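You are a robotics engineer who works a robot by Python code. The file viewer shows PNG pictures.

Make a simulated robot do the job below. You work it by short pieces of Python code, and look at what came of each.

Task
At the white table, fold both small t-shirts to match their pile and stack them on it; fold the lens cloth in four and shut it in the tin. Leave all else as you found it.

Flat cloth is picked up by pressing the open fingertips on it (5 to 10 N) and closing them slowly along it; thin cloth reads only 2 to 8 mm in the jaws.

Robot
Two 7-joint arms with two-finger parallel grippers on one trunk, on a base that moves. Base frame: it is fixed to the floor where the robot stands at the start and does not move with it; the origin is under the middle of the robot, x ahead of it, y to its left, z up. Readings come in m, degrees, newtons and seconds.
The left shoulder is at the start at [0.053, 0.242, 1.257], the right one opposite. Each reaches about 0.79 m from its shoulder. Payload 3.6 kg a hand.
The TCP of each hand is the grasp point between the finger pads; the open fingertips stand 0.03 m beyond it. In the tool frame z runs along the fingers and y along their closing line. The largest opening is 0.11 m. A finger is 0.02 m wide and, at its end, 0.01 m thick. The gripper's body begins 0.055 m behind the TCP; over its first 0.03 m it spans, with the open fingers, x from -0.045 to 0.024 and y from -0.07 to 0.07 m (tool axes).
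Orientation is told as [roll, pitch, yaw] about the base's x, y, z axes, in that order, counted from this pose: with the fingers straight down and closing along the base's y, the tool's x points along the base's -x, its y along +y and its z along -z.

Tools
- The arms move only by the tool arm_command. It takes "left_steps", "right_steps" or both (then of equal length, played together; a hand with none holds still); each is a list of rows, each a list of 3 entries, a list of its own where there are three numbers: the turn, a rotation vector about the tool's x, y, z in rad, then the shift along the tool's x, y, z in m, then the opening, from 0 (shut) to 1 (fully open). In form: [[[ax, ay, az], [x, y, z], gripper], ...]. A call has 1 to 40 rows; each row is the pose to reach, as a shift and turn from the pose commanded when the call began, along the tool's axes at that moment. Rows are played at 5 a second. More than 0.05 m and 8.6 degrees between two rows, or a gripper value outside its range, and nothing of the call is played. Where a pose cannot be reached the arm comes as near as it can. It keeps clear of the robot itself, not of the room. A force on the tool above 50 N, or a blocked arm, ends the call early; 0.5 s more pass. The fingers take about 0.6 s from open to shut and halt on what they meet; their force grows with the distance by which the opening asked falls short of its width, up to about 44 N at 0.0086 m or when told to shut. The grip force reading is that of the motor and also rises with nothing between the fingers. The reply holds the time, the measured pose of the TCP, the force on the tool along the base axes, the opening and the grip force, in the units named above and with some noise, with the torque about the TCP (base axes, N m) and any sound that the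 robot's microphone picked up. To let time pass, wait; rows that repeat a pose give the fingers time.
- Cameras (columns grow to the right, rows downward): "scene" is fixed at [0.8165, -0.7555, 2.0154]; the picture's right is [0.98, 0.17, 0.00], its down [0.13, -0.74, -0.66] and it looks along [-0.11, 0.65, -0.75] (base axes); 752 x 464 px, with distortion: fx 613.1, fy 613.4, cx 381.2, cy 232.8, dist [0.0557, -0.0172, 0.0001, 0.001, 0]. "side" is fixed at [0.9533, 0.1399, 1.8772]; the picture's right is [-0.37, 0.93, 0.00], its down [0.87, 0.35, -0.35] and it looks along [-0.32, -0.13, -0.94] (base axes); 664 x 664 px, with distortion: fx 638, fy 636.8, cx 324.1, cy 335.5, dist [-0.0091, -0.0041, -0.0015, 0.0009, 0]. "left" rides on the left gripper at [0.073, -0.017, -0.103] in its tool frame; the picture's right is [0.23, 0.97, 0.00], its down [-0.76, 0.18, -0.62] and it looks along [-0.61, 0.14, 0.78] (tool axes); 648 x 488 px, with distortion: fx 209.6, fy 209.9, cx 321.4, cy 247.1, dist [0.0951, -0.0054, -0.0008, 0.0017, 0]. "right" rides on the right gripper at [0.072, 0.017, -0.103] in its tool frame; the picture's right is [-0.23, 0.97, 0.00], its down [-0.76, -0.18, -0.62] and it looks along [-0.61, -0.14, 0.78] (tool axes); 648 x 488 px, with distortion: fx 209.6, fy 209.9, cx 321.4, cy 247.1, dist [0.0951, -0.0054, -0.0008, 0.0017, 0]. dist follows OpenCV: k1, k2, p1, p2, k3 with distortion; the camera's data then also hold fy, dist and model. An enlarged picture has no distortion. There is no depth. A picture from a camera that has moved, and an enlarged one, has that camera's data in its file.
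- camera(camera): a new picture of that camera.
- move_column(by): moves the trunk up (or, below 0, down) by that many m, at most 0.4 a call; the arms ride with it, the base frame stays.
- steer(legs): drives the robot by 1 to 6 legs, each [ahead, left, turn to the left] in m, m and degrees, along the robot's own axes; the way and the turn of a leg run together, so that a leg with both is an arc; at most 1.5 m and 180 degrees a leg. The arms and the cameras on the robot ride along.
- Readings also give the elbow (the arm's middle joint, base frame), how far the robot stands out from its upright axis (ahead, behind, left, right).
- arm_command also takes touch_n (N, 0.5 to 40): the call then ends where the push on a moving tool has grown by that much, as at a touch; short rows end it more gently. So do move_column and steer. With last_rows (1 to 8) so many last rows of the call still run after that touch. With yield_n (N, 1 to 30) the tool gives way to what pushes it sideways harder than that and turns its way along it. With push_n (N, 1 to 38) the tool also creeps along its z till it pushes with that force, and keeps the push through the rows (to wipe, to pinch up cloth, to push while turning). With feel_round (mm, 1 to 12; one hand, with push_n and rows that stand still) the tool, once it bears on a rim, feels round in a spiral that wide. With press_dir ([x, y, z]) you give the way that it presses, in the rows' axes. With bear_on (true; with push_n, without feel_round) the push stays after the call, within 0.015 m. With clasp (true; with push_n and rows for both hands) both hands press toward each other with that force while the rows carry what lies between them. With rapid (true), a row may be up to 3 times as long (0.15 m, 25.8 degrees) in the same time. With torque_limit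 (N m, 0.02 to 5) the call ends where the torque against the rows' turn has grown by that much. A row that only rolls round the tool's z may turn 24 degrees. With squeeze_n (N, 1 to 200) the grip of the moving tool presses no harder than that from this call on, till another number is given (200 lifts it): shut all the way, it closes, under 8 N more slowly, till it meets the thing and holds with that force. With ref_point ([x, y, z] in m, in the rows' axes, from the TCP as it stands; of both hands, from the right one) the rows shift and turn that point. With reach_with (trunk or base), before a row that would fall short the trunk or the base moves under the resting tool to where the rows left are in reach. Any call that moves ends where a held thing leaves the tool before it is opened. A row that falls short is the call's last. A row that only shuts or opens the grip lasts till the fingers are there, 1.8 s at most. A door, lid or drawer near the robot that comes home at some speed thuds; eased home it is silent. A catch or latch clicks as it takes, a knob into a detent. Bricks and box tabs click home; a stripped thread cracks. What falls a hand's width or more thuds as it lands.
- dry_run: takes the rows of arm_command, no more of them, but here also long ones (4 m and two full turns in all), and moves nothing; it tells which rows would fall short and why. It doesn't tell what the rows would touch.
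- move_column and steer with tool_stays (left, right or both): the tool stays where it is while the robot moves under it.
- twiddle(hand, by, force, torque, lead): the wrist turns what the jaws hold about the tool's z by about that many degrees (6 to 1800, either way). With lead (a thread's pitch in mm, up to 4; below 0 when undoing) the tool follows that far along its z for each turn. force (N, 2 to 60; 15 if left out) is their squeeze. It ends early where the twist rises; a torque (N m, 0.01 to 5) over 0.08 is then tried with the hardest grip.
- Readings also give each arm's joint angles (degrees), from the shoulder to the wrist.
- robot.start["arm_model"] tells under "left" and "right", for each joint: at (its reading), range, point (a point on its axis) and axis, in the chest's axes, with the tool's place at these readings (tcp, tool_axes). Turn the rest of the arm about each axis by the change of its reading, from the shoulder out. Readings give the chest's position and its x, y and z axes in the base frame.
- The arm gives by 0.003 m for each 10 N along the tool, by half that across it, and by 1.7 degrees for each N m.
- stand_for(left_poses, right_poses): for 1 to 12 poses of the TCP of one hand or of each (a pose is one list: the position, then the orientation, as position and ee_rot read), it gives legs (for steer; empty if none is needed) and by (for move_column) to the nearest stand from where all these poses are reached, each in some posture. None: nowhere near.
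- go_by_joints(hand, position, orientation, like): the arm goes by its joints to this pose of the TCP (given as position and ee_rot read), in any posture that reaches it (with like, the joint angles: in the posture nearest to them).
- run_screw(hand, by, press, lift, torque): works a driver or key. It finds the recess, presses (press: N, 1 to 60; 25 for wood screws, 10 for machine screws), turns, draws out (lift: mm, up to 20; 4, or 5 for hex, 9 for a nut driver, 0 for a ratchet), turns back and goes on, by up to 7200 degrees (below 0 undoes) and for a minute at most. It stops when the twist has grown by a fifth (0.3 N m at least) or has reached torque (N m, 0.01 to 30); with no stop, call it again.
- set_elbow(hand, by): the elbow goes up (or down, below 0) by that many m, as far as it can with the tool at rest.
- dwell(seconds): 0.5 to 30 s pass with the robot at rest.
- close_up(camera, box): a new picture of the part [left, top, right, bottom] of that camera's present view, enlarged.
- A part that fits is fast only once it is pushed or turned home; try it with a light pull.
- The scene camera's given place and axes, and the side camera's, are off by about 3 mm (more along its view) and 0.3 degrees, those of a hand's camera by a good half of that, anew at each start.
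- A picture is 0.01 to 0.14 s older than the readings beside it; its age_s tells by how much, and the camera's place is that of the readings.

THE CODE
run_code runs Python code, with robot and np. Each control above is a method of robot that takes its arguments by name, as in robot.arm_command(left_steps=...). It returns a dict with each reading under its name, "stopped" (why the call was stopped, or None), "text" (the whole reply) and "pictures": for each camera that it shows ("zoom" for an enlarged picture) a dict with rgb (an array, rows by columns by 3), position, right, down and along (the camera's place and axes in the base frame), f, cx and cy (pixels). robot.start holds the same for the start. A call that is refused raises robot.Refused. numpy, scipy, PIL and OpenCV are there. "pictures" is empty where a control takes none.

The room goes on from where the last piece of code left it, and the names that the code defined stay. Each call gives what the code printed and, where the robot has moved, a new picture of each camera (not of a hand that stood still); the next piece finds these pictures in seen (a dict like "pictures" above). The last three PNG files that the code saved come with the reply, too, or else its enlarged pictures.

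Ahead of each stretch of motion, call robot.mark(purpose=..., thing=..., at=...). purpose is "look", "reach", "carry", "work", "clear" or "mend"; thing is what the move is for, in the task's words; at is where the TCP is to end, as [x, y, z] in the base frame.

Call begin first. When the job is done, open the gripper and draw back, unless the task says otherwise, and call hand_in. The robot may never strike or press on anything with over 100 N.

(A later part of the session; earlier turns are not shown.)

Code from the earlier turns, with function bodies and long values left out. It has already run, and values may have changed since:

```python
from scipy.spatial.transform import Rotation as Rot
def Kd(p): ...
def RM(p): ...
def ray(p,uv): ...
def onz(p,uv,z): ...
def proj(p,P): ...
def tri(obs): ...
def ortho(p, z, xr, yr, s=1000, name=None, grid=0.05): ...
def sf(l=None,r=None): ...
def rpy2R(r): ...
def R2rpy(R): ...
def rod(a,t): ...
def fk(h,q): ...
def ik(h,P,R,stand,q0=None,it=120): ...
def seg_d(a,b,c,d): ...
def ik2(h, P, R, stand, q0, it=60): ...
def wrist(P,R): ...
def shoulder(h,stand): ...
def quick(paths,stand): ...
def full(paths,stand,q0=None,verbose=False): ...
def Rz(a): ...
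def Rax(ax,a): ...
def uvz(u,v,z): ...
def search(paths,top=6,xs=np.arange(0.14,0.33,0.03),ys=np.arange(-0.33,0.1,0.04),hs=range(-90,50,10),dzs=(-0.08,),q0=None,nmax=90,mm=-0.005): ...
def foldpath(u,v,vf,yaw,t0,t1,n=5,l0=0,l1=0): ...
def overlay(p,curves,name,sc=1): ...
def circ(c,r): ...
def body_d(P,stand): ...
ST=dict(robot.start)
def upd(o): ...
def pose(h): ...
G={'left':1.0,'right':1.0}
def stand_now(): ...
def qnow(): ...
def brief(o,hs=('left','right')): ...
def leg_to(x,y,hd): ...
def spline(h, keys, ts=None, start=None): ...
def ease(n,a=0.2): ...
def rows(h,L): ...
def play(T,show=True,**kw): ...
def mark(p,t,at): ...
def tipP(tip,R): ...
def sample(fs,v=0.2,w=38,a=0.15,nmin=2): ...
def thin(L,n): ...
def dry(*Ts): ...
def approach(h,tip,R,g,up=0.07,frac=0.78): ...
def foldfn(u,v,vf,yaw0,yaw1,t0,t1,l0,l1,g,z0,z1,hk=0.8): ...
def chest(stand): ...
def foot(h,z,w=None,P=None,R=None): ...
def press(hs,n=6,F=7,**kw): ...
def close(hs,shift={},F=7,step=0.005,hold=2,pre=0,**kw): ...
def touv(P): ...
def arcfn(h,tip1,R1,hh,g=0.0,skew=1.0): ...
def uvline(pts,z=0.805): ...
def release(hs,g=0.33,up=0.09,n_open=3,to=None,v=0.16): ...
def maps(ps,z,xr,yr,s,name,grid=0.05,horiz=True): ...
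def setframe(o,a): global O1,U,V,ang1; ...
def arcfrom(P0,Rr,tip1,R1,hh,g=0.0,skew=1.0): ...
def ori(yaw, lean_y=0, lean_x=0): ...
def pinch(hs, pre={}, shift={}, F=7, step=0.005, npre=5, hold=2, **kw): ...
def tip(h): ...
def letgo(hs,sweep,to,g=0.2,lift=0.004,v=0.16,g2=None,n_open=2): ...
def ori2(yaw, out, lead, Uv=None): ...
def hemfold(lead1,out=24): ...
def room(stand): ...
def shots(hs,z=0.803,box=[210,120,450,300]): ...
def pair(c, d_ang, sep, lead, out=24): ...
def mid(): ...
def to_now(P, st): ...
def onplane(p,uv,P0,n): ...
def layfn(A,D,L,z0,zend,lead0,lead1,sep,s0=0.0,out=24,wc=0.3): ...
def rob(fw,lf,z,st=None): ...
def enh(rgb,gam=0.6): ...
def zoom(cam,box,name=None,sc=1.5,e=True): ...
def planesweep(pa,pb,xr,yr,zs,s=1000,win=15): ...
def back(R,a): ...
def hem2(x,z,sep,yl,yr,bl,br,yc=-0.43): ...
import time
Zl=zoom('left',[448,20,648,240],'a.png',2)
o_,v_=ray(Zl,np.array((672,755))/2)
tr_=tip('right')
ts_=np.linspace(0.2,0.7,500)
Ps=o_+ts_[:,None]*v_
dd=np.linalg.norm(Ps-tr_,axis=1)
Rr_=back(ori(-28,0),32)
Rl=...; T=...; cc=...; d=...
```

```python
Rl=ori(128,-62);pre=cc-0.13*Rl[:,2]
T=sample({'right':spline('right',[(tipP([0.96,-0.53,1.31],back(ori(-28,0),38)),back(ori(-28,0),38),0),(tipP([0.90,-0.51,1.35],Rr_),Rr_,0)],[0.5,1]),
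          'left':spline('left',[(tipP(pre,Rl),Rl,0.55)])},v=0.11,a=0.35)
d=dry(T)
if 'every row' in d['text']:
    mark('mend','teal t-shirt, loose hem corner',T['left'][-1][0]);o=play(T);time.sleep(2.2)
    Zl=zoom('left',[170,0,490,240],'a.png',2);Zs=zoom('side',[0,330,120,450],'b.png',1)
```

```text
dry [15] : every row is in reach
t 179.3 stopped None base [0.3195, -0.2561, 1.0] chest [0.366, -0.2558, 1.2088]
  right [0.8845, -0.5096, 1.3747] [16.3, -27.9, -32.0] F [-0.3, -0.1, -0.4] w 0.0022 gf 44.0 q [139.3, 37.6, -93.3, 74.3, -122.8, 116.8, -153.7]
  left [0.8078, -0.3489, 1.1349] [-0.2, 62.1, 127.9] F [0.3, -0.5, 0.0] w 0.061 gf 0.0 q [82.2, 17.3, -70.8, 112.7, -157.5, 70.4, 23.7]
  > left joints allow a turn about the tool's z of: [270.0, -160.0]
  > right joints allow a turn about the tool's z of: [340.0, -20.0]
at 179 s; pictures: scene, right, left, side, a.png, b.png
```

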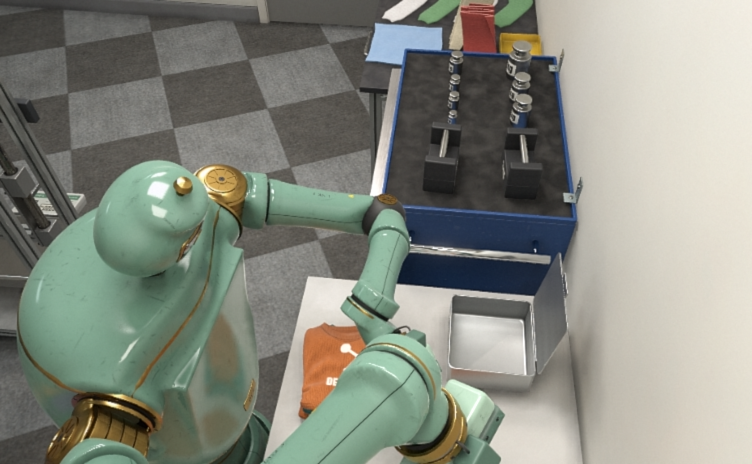

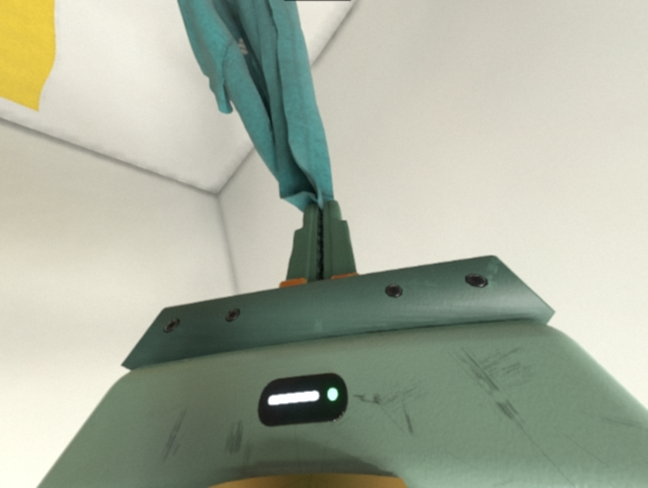

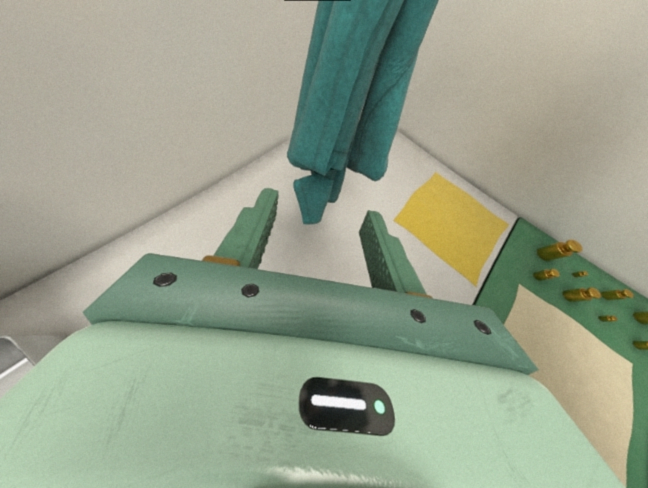

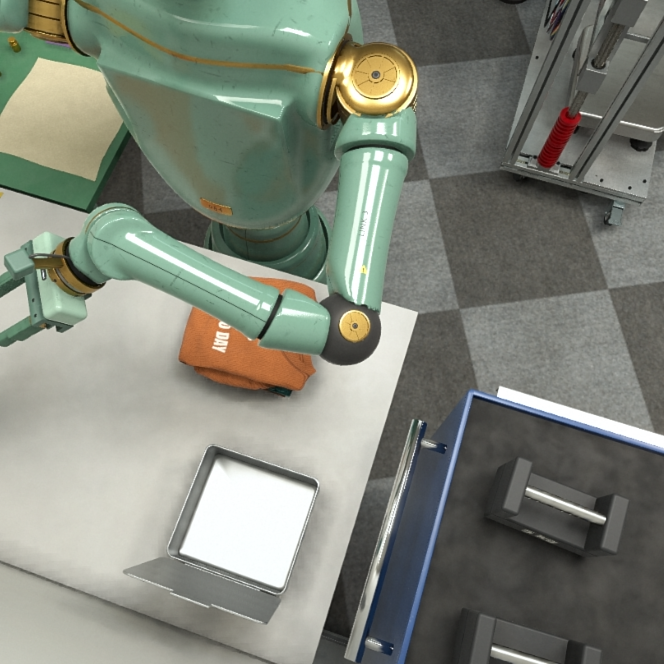

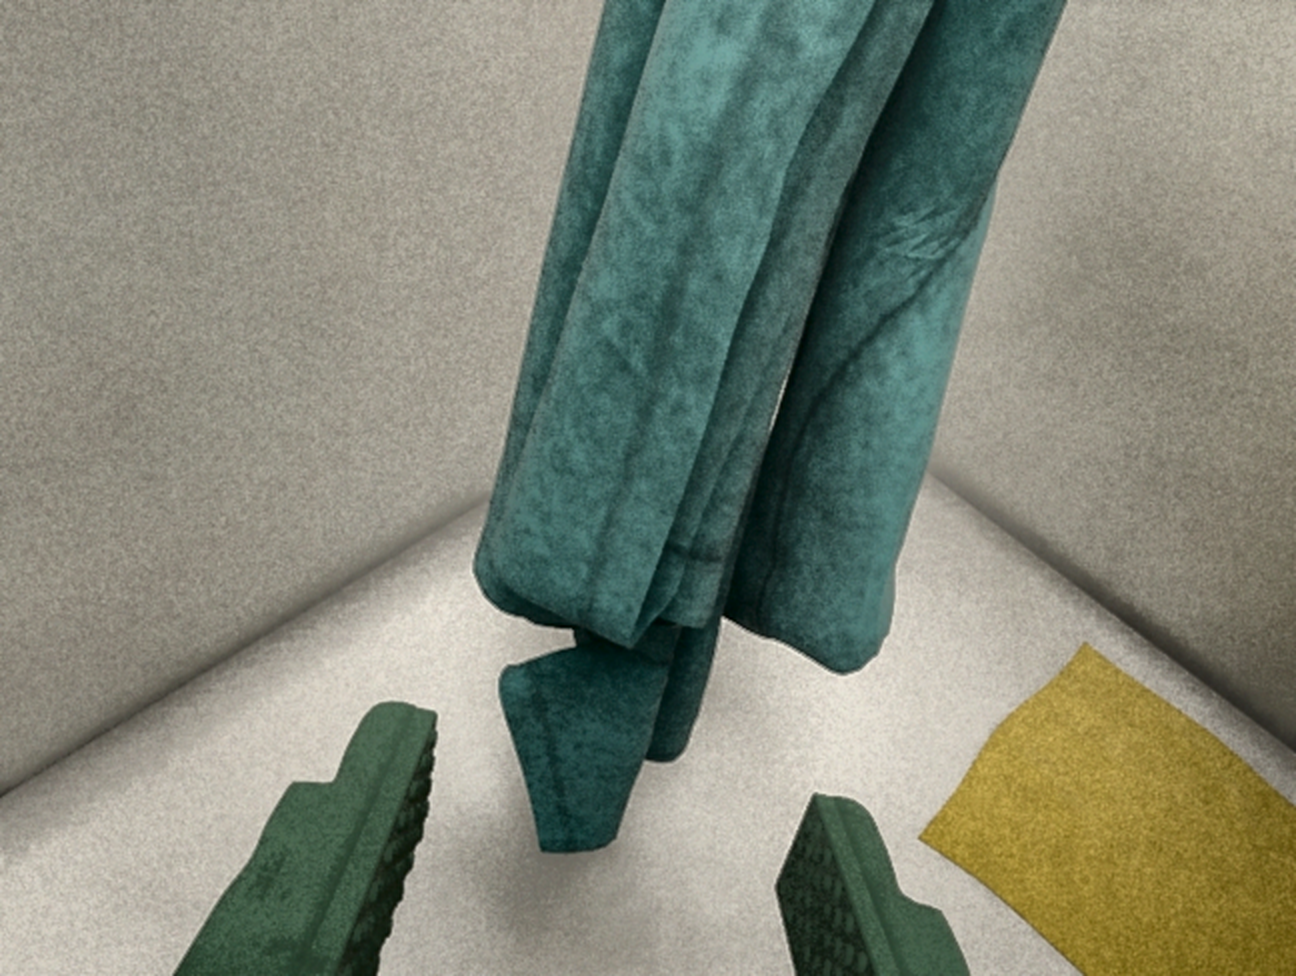

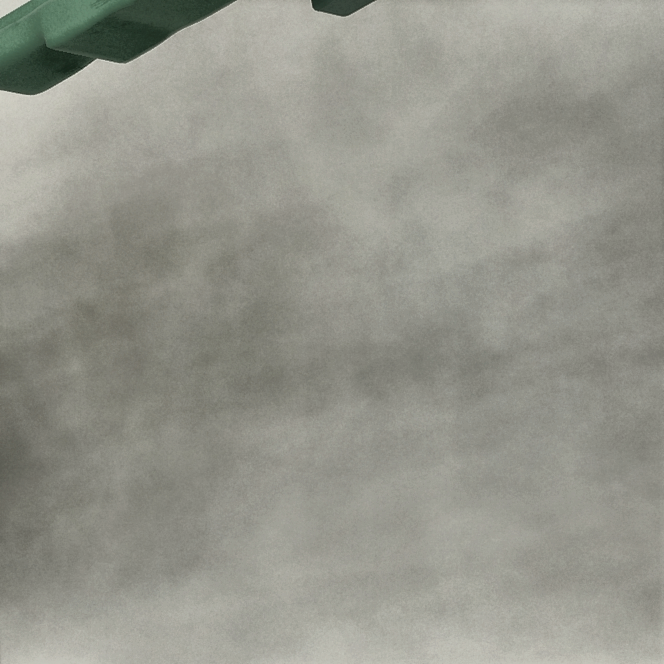

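```python
print(pose('left')[0],pose('right')[0],G,ST['time'])
Zl=zoom('left',[250,70,410,190],'a.png',2)
tr_=tip('right');print(tr_)
```

```text
[ 0.8078 -0.3489  1.1349] [ 0.8845 -0.5096  1.3747] {'left': 0.55, 'right': 0.0} 179.3
[ 0.9004 -0.5096  1.3493]
at 179 s; pictures: a.png
```

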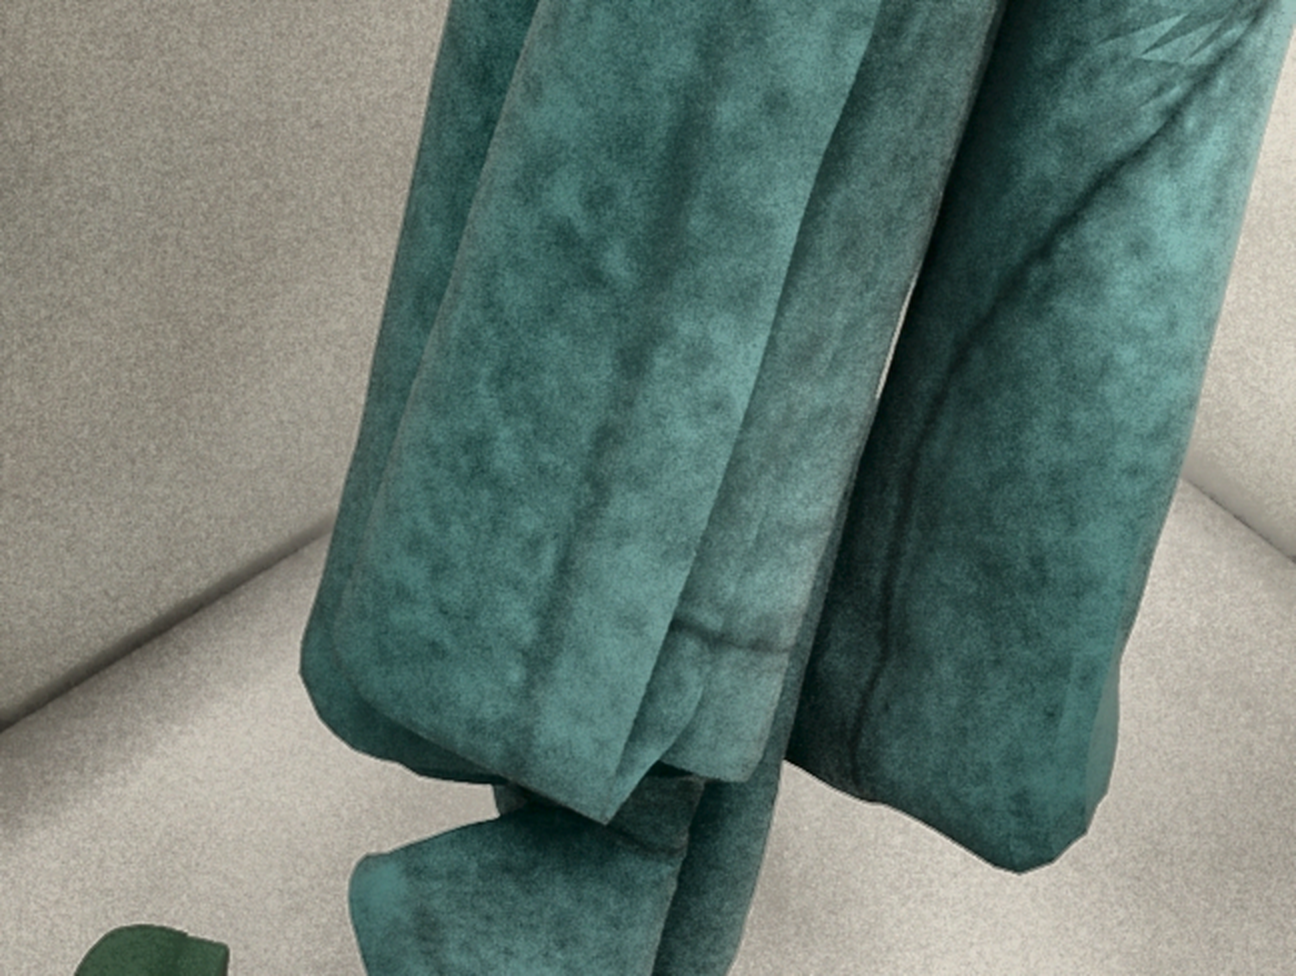

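```python
def sph(p,uv,c,L_):
    o_,v_=ray(p,uv);b=v_@(o_-c);D=b*b-((o_-c)@(o_-c)-L_*L_)
    return (o_+(-b+np.sqrt(D))*v_) if D>0 else None
for n,uv in(('A',(610,820)),('B',(790,648)),('F',(345,680))):
    print(n,[sph(Zl,np.array(uv)/2,tr_,L_) for L_ in (0.29,0.305,0.32)])
Zprev=Zl
Rr_=back(ori(-68,0),30);Pl,Rl=pose('left')
T=sample({'right':spline('right',[(tipP([0.89,-0.51,1.35],Rr_),Rr_,0)]),'left':spline('left',[(Pl+np.array([0.012,-0.005,-0.02]),Rl,0.55)])},v=0.1,w=28,a=0.35)
d=dry(T)
if 'every row' in d['text']:
    mark('mend','teal t-shirt, loose hem corner',T['left'][-1][0]);o=play(T);time.sleep(2.2)
    Zl=zoom('left',[210,40,450,220],'a.png',2)
```

```text
A [array([ 0.8685, -0.4368,  1.0704]), array([ 0.878 , -0.4529,  1.0504]), array([ 0.8865, -0.4676,  1.0323])]
B [array([ 0.8795, -0.4915,  1.0606]), array([ 0.8877, -0.5085,  1.0445]), array([ 0.8953, -0.5243,  1.0296])]
F [array([ 0.9044, -0.4222,  1.0728]), array([ 0.9175, -0.4363,  1.0537]), array([ 0.9294, -0.4491,  1.0364])]
dry [10] : every row is in reach
t 181.9 stopped None base [0.3195, -0.2561, 1.0] chest [0.3659, -0.2558, 1.2089]
  right [0.8749, -0.5105, 1.3767] [28.2, -10.7, -70.5] F [-0.3, 0.0, -0.2] w 0.0022 gf 44.0 q [138.1, 37.7, -90.1, 74.0, -126.1, 122.4, -116.8]
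  left [0.8196, -0.354, 1.1152] [-0.1, 62.1, 128.0] F [0.1, -0.5, 0.1] w 0.061 gf 0.1 q [79.8, 16.4, -71.6, 109.7, -158.3, 67.2, 22.9]
  > left joints allow a turn about the tool's z of: [270.0, -160.0]
  > right joints allow a turn about the tool's z of: [300.0, -60.0]
at 184 s; pictures: scene, right, left, side, a.png
```

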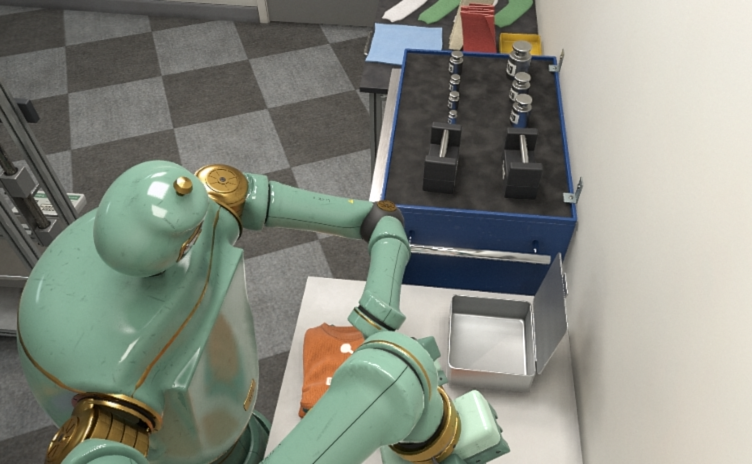

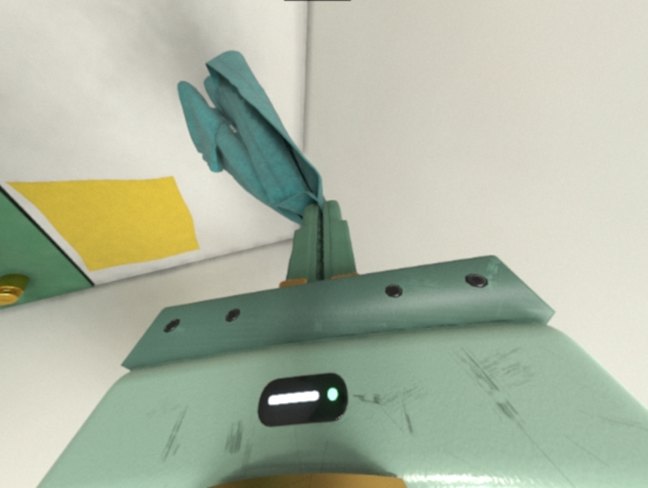

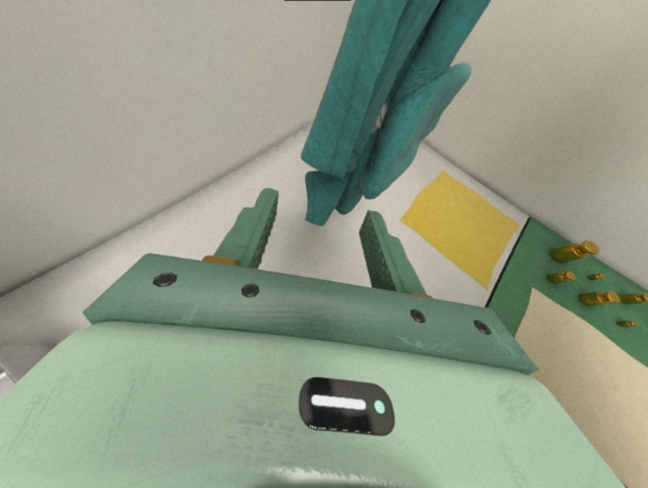

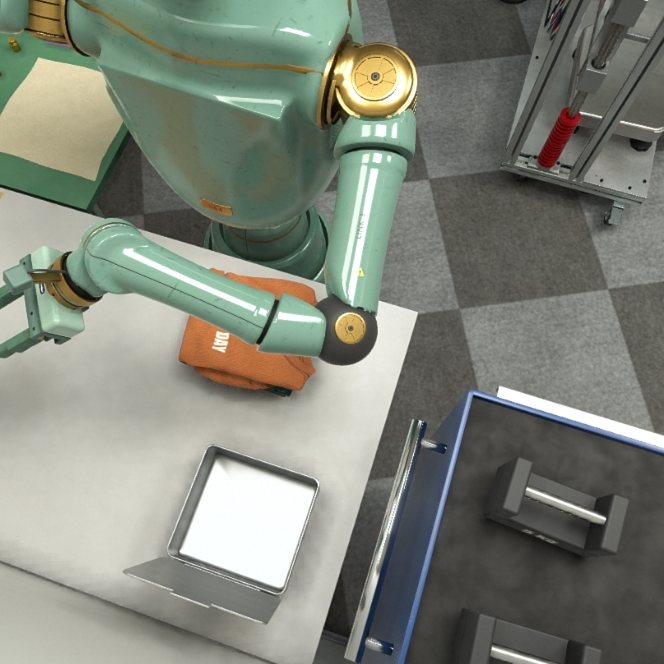

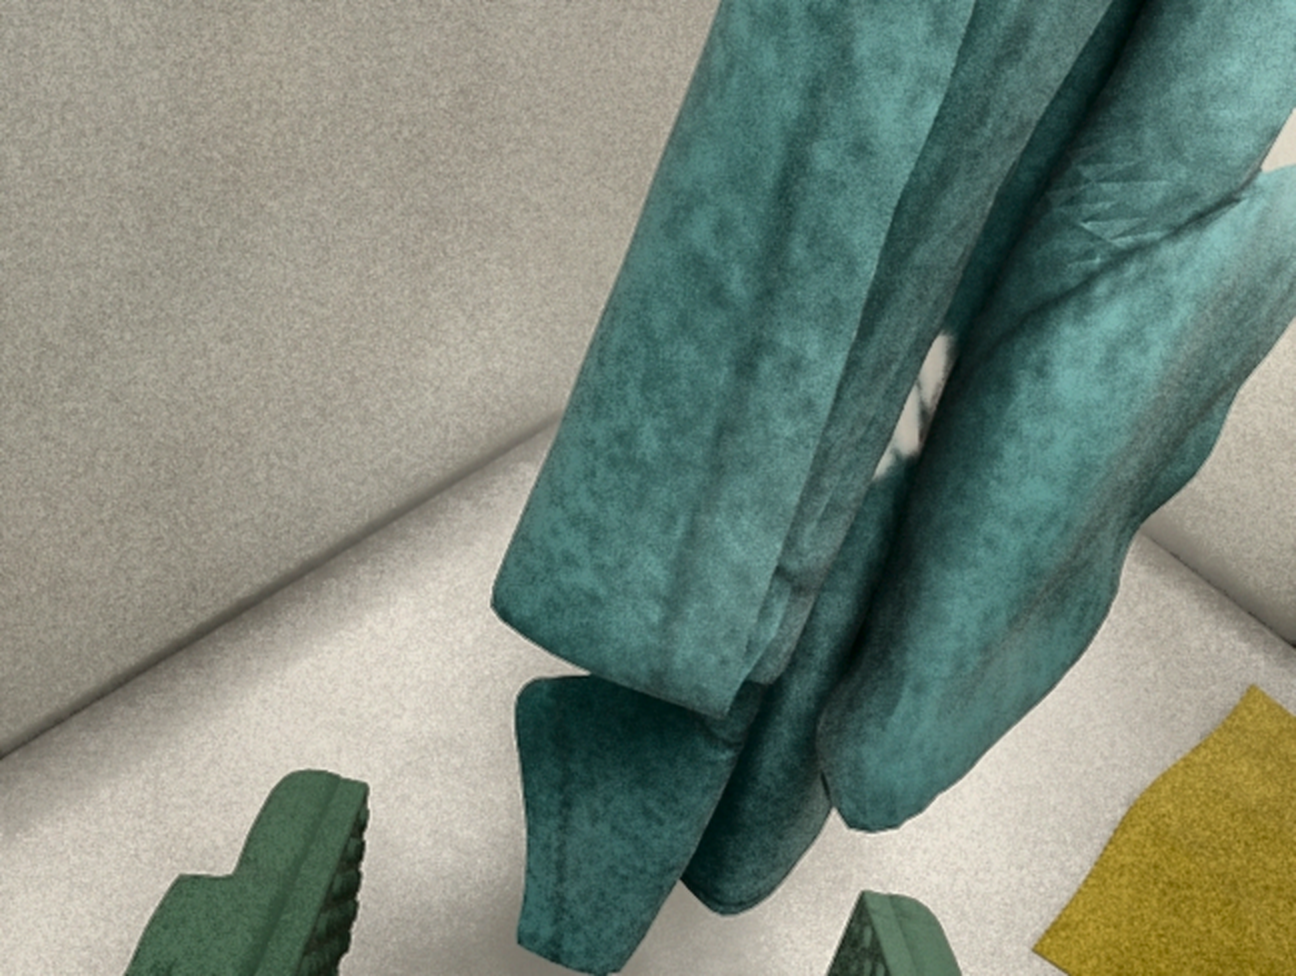

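```python
Zl=zoom('left',[270,100,390,190],'a.png',1.6);Zr=zoom('right',[165,35,305,140],'b.png',1.6)
```

```text
at 186 s; pictures: a.png, b.png
```

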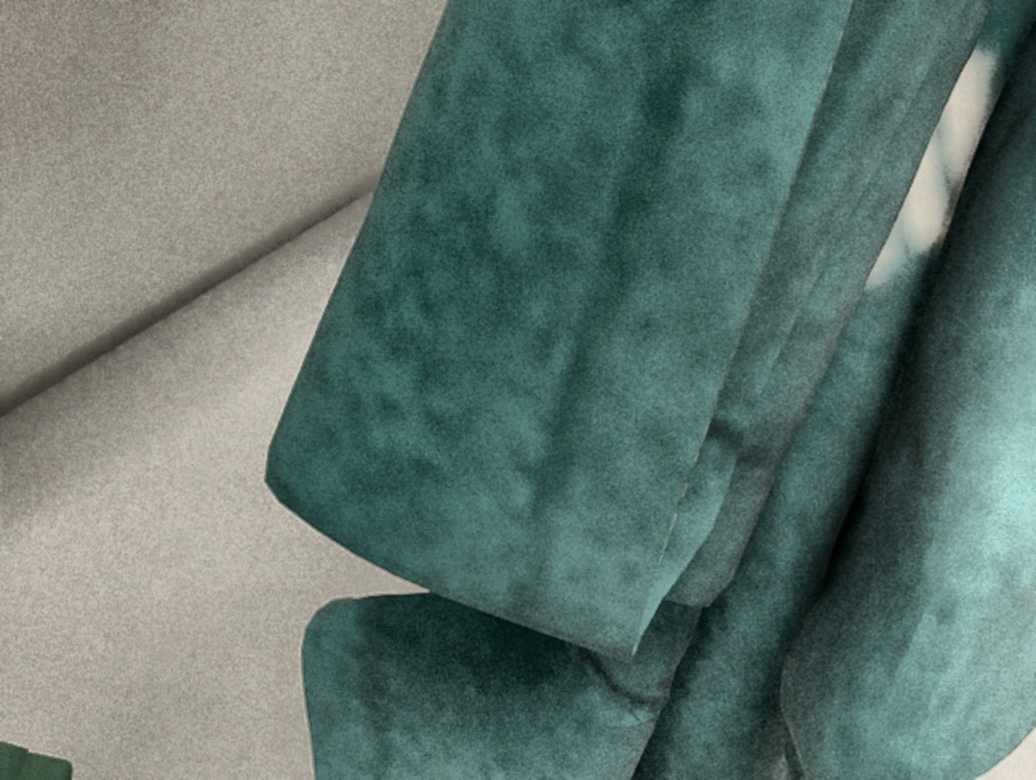

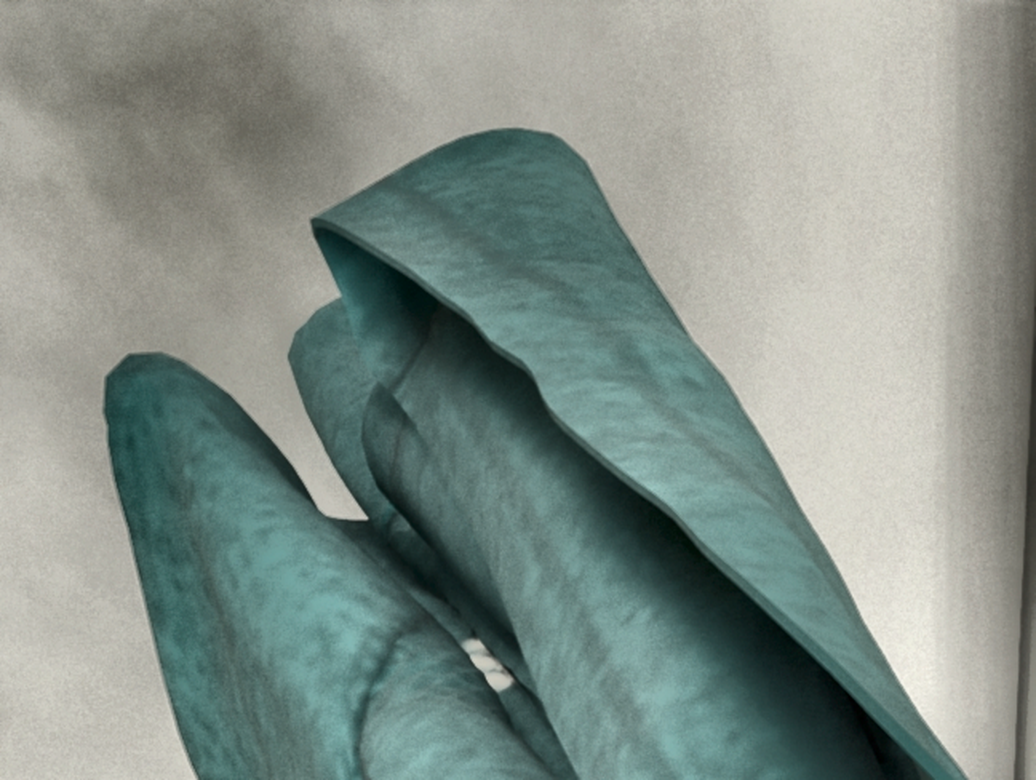

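```python
A_,e=tri([(Zl,np.array((635,657))/1.6),(Zr,np.array((313,220))/1.6)]);print('A',A_,e,np.linalg.norm(A_-tip('right')))
B_,e=tri([(Zl,np.array((730,470))/1.6),(Zr,np.array((378,385))/1.6)]);print('B',B_,e)
F_,e=tri([(Zl,np.array((267,480))/1.6),(Zr,np.array((580,155))/1.6)]);print('F',F_,e)
print(tip('left'),pose('left')[1][:,2],pose('left')[1][:,1])
for z_ in (A_[2],):
    print([onz(Zr,np.array(uv)/1.6,z_).round(3) for uv in((313,220),(400,170),(500,128),(585,160),(378,385))])
print('sleeve',[onz(Zr,np.array(uv)/1.6,z_).round(3) for z_ in(1.0,1.05) for uv in((140,355),(320,515))])
```

```text
A [ 0.8712 -0.459   1.0462] [0.0044, 0.0044] 0.30936758332199277
B [ 0.8781 -0.4815  1.0587] [0.0033, 0.0033]
F [ 0.9221 -0.4426  1.042 ] [0.0035, 0.0035]
[ 0.836  -0.3749  1.1012] [ 0.5455 -0.6953 -0.4679] [-0.7871 -0.6169 -0.0008]
[array([ 0.875, -0.458,  1.046]), array([ 0.891, -0.448,  1.046]), array([ 0.91 , -0.439,  1.046]), array([ 0.925, -0.442,  1.046]), array([ 0.883, -0.482,  1.046])]
sleeve [array([ 0.846, -0.487,  1.   ]), array([ 0.876, -0.513,  1.   ]), array([ 0.843, -0.482,  1.05 ]), array([ 0.869, -0.504,  1.05 ])]
at 186 s; pictures: none, as the robot has not moved
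```

```python
print('sleeve low',tri([(seen['left'],(372,196)),(Zr,np.array((135,358))/1.6)]))
sh=np.array([0.02,0.06,0.0])
for yw,ln_ in ((170,60),(165,60),(160,58),(165,52)):
    Rl=ori(yw,-ln_);cc=A_+sh+[0,0,0.012]
    T=sample({'right':spline('right',[(pose('right')[0]+sh,pose('right')[1],0)]),'left':spline('left',[(tipP(cc-0.085*Rl[:,2]+[0,0.03,0.0],ori((yw+128)/2,-61)),ori((yw+128)/2,-61),0.5),(tipP(cc-0.06*Rl[:,2],Rl),Rl,0.45)],[0.5,1])},v=0.08,w=28,a=0.35)
    d=dry(T,{'right':[T['right'][-1]],'left':[(tipP(cc+0.035*Rl[:,2],Rl),Rl,0.45)]})
    if 'every row' in d['text']:break
if 'every row' in d['text']:
    mark('mend','teal t-shirt, loose hem corner',T['left'][-1][0]);o=play(T);time.sleep(2.2)
    Zl=zoom('left',[220,70,440,235],'a.png',1.6);Zr=zoom('right',[155,25,315,145],'b.png',1.6)
```

```text
sleeve low (array([ 0.8384, -0.4852,  1.0283]), [0.0051, 0.0051])
dry [11, 1] : every row is in reach
t 188.6 stopped None base [0.3195, -0.2561, 1.0] chest [0.3658, -0.2559, 1.2094]
  right [0.8953, -0.4511, 1.3767] [28.2, -10.7, -70.4] F [-0.3, -0.2, -0.2] w 0.0022 gf 43.5 q [136.1, 28.1, -89.2, 67.5, -126.3, 120.7, -113.0]
  left [0.8142, -0.3856, 1.1032] [0.1, 59.9, 170.0] F [0.2, -0.4, 0.0] w 0.05 gf 0.0 q [124.9, -12.2, -114.1, 98.3, -153.6, 85.7, 91.0]
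  > left joints allow a turn about the tool's z of: [280.0, -90.0]
  > right joints allow a turn about the tool's z of: [300.0, -60.0]
at 190 s; pictures: scene, right, left, side, a.png, b.png
```

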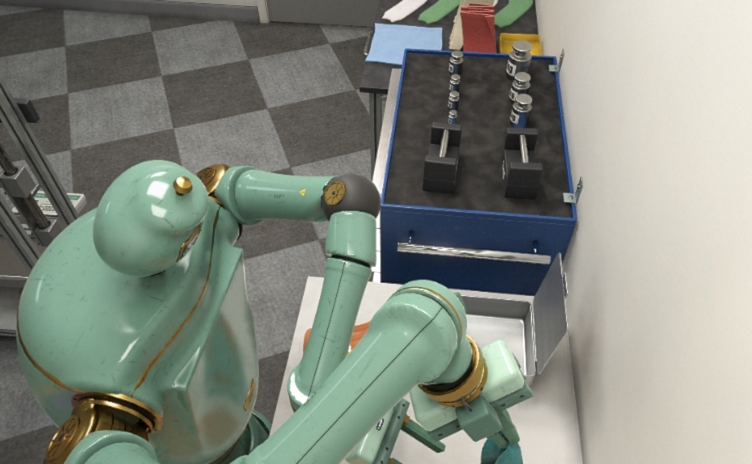

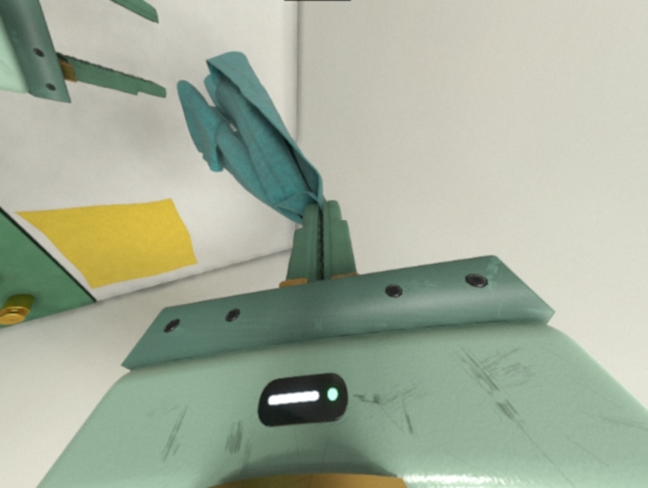

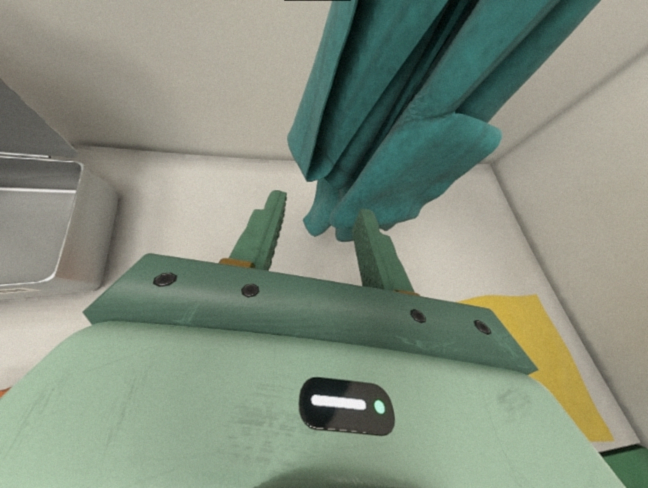

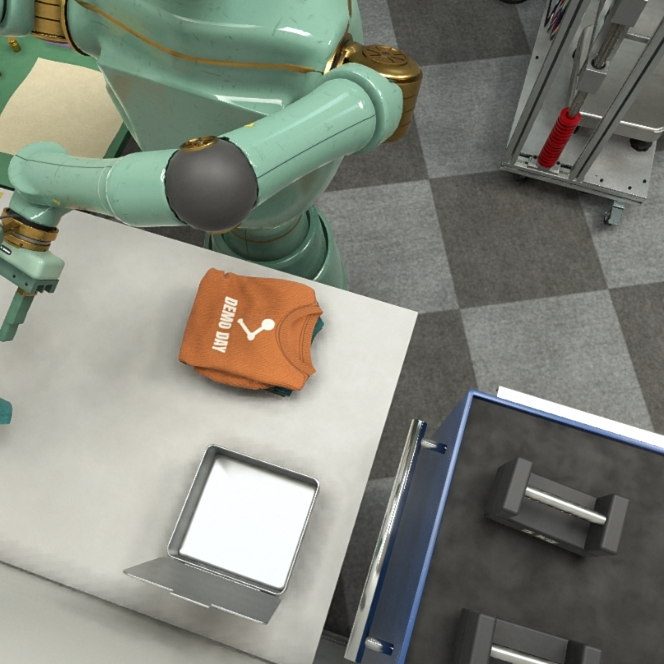

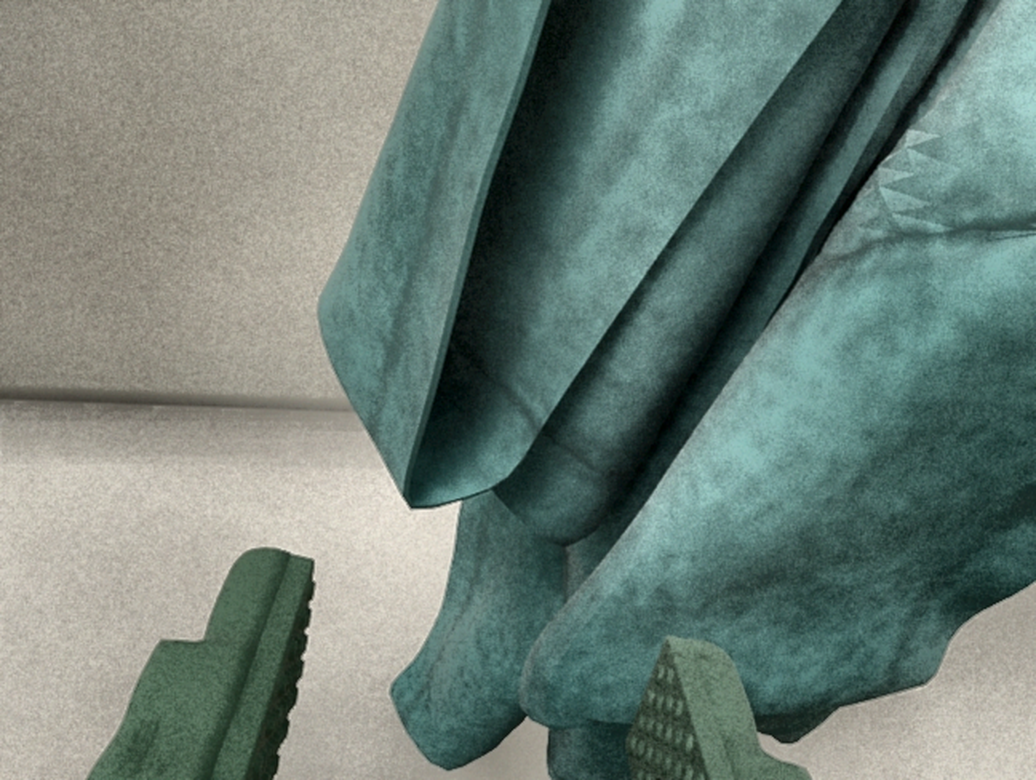

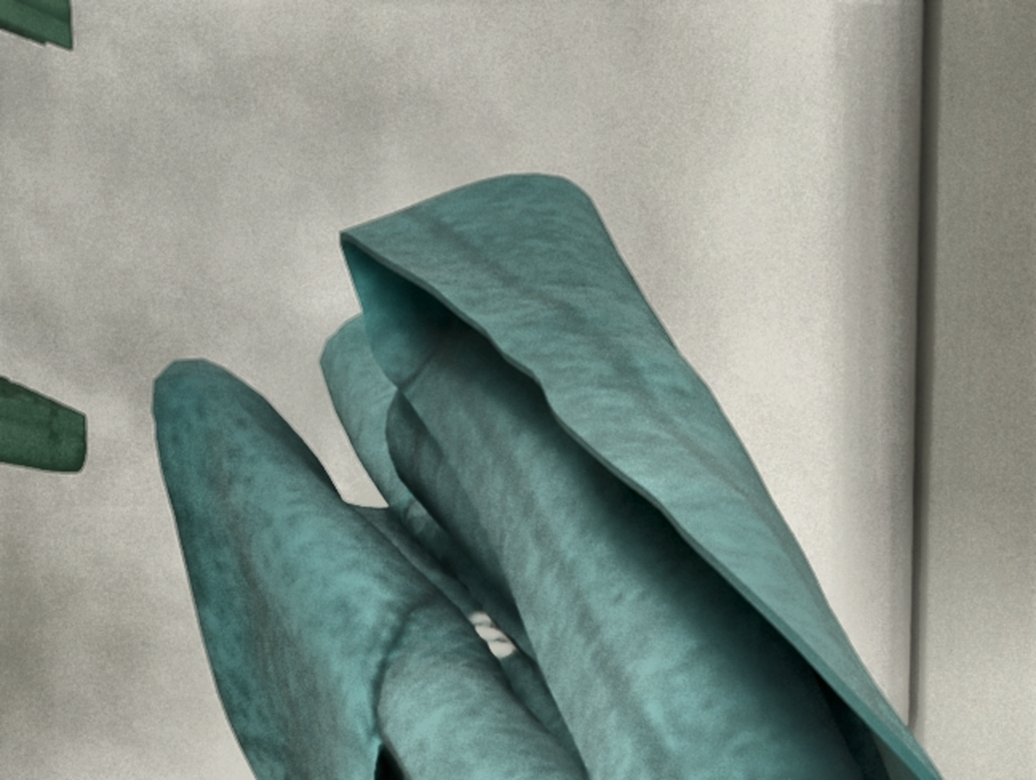

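```python
Pl,Rl=pose('left')
def onray(p,uv,X):
    o_,v_=ray(p,uv);return o_+v_*((X-o_)@v_)
pts={}
for n,ul,ur in(('A',(412,505),(342,235)),('B',(540,425),(400,388)),('F',(318,310),(580,188)),('sleeve',(525,690),(170,362))):
    X,e=tri([(Zl,np.array(ul)/1.6),(Zr,np.array(ur)/1.6)]);X=onray(Zl,np.array(ul)/1.6,X);pts[n]=X
    print(n,X,e,'tool',Rl.T@(X-Pl))
```

```text
A [ 0.8995 -0.3887  1.0421] [0.0032, 0.0032] tool [-0.0105 -0.0119  0.1038]
B [ 0.9049 -0.4115  1.0628] [0.0036, 0.0036] tool [0.0121 0.0096 0.1015]
F [ 0.9485 -0.3694  1.0435] [0.0053, 0.0053] tool [ 0.0133 -0.0395  0.1418]
sleeve [ 0.8658 -0.4146  1.0256] [0.0043, 0.0043] tool [-0.0391  0.0195  0.0873]
at 190 s; pictures: none, as the robot has not moved
```

```python
g=G['left']
P1=Pl+Rl@[0.012,-0.006,0.04];P2=Pl+Rl@[0.012,-0.006,0.096]
T=sample({'left':spline('left',[(P1,Rl,g),(P2,Rl,g)],[0.45,1])},v=0.08,a=0.3)
T['left']+=[(P2,Rl,g*x) for x in(0.8,0.6,0.4,0.2,0,0,0)]
d=dry(T)
if 'every row' in d['text']:
    mark('mend','teal t-shirt, loose hem corner',P2);o=play(T)
    Zl=zoom('left',[200,70,460,265],'a.png',1.4);Zr=zoom('right',[130,0,330,150],'b.png',1.4)
```

```text
dry [15] : every row is in reach
t 212.5 stopped None base [0.3195, -0.2561, 1.0] chest [0.3659, -0.2558, 1.2094]
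  left [0.9033, -0.3951, 1.0648] [0.2, 59.7, 169.9] F [0.3, -0.4, 0.0] w 0.0032 gf 14.6 q [112.8, -13.7, -117.2, 77.2, -154.2, 72.4, 84.3]
  > left joints allow a turn about the tool's z of: [270.0, -90.0]
at 213 s; pictures: scene, left, side, a.png, b.png
```

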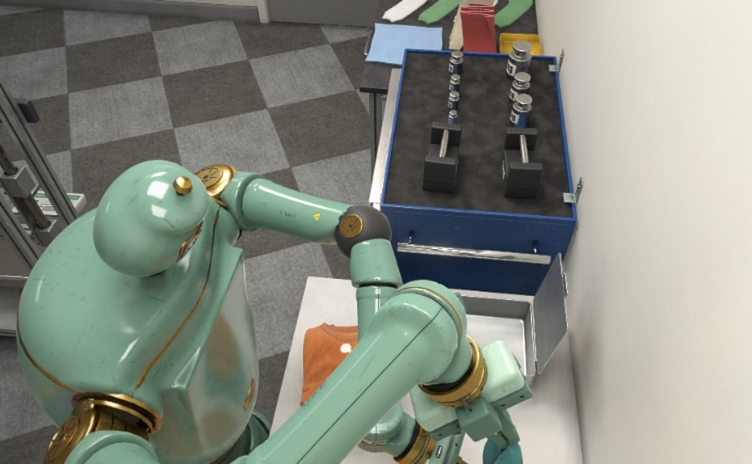

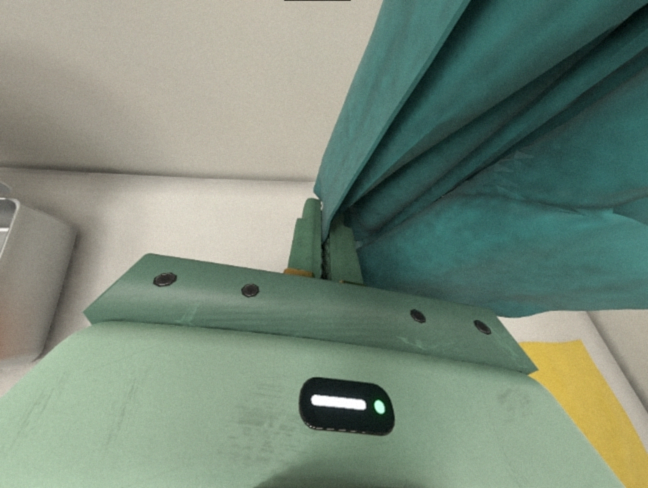

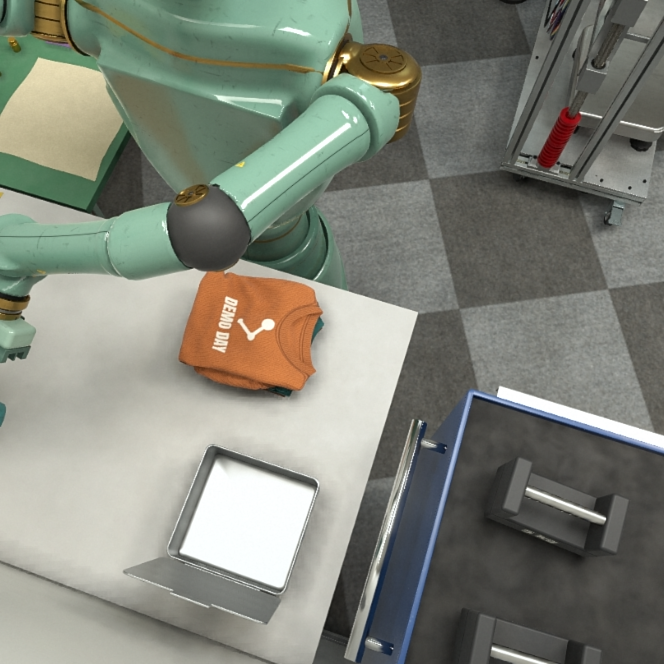

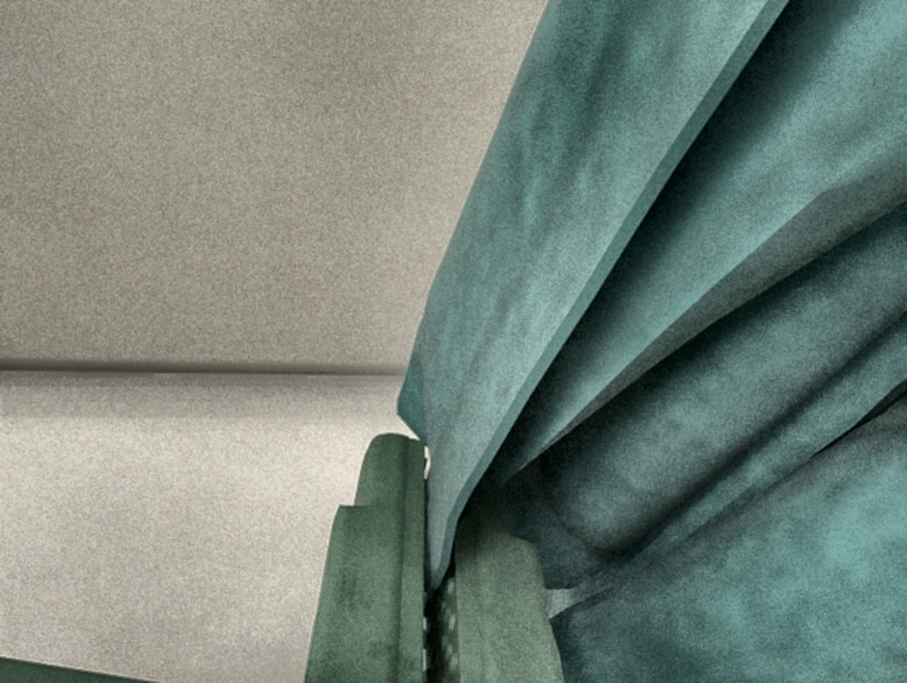

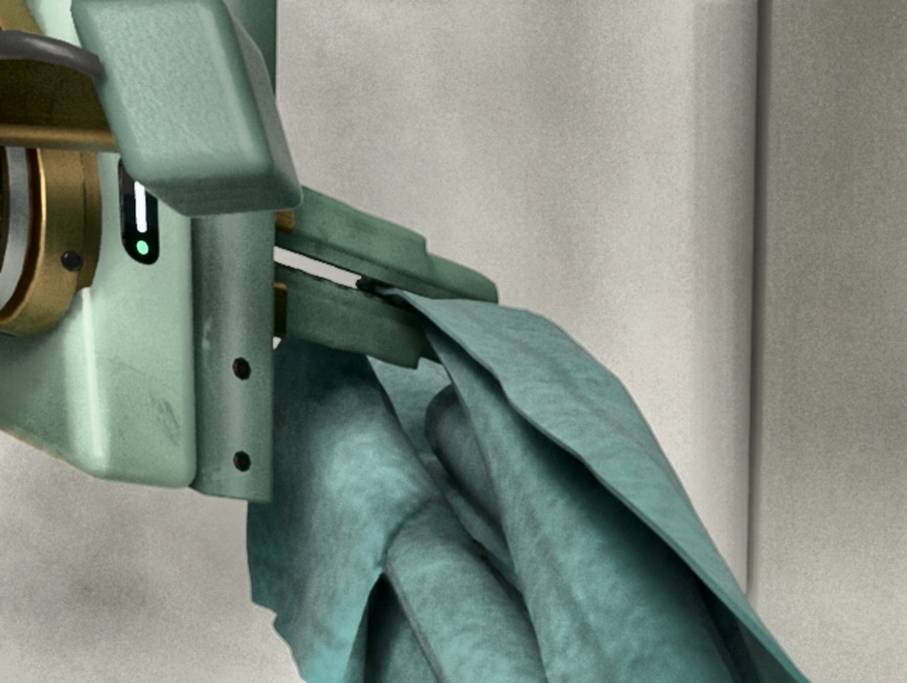

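```python
tr0=tip('right');tl0=tip('left');print(tr0,tl0,np.linalg.norm(tr0-tl0))
Rl0=pose('left')[1];Rr0=pose('right')[1]
Rl1=back(ori(100,-12),28);Rr1=back(ori(-45,0),30)
tr1=np.array([0.90,-0.565,1.335])
d0=tl0-tr0;th0=np.arctan2(d0[1],-d0[2]);r0=np.hypot(d0[1],d0[2])
def slerp(Ra,Rb,s): return Rot.from_rotvec(Rot.from_matrix(Rb@Ra.T).as_rotvec()*s).as_matrix()@Ra
def fR(s): R=slerp(Rr0,Rr1,s);return tipP(tr0+(tr1-tr0)*s,R),R,0.
def fL(s):
    th=th0+(np.pi/2-0.05-th0)*s;r=r0+(0.283-r0)*min(1,3*s);R=slerp(Rl0,Rl1,s)
    return tipP(tr0+(tr1-tr0)*s+np.array([d0[0]*(1-s),r*np.sin(th),-r*np.cos(th)]),R),R,0.
T=sample({'left':fL,'right':fR},v=0.16,w=35,a=0.25);d=dry(T)
if 'every row' in d['text']:
    mark('work','spread the teal t-shirt',T['left'][-1][0]);o=play(T);time.sleep(2.2)
    Zl=zoom('left',[290,0,648,270],'a.png',1.4);Zr=zoom('right',[130,0,530,300],'b.png',1.4);Zs=zoom('side',[0,290,160,450],'c.png',1)
```

```text
[ 0.9108 -0.4504  1.3503] [ 0.9288 -0.3997  1.0497] 0.3054007411235046
dry [14] : every row is in reach
t 216.4 stopped None base [0.3195, -0.2561, 1.0] chest [0.366, -0.2558, 1.2089]
  left [0.8839, -0.2767, 1.347] [-28.8, 15.3, 93.5] F [0.2, -0.6, -0.2] w 0.0032 gf 15.2 q [143.6, 1.3, -109.1, 57.4, -84.5, 88.2, -55.5]
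  right [0.8845, -0.5647, 1.3616] [22.5, -20.7, -49.3] F [-0.4, 0.4, -0.1] w 0.0022 gf 44.6 q [138.0, 43.4, -93.1, 73.5, -124.3, 118.6, -143.9]
  > left joints allow a turn about the tool's z of: [110.0, -230.0]
  > right joints allow a turn about the tool's z of: [330.0, -30.0]
at 219 s; pictures: scene, right, left, side, a.png, b.png, c.png
```

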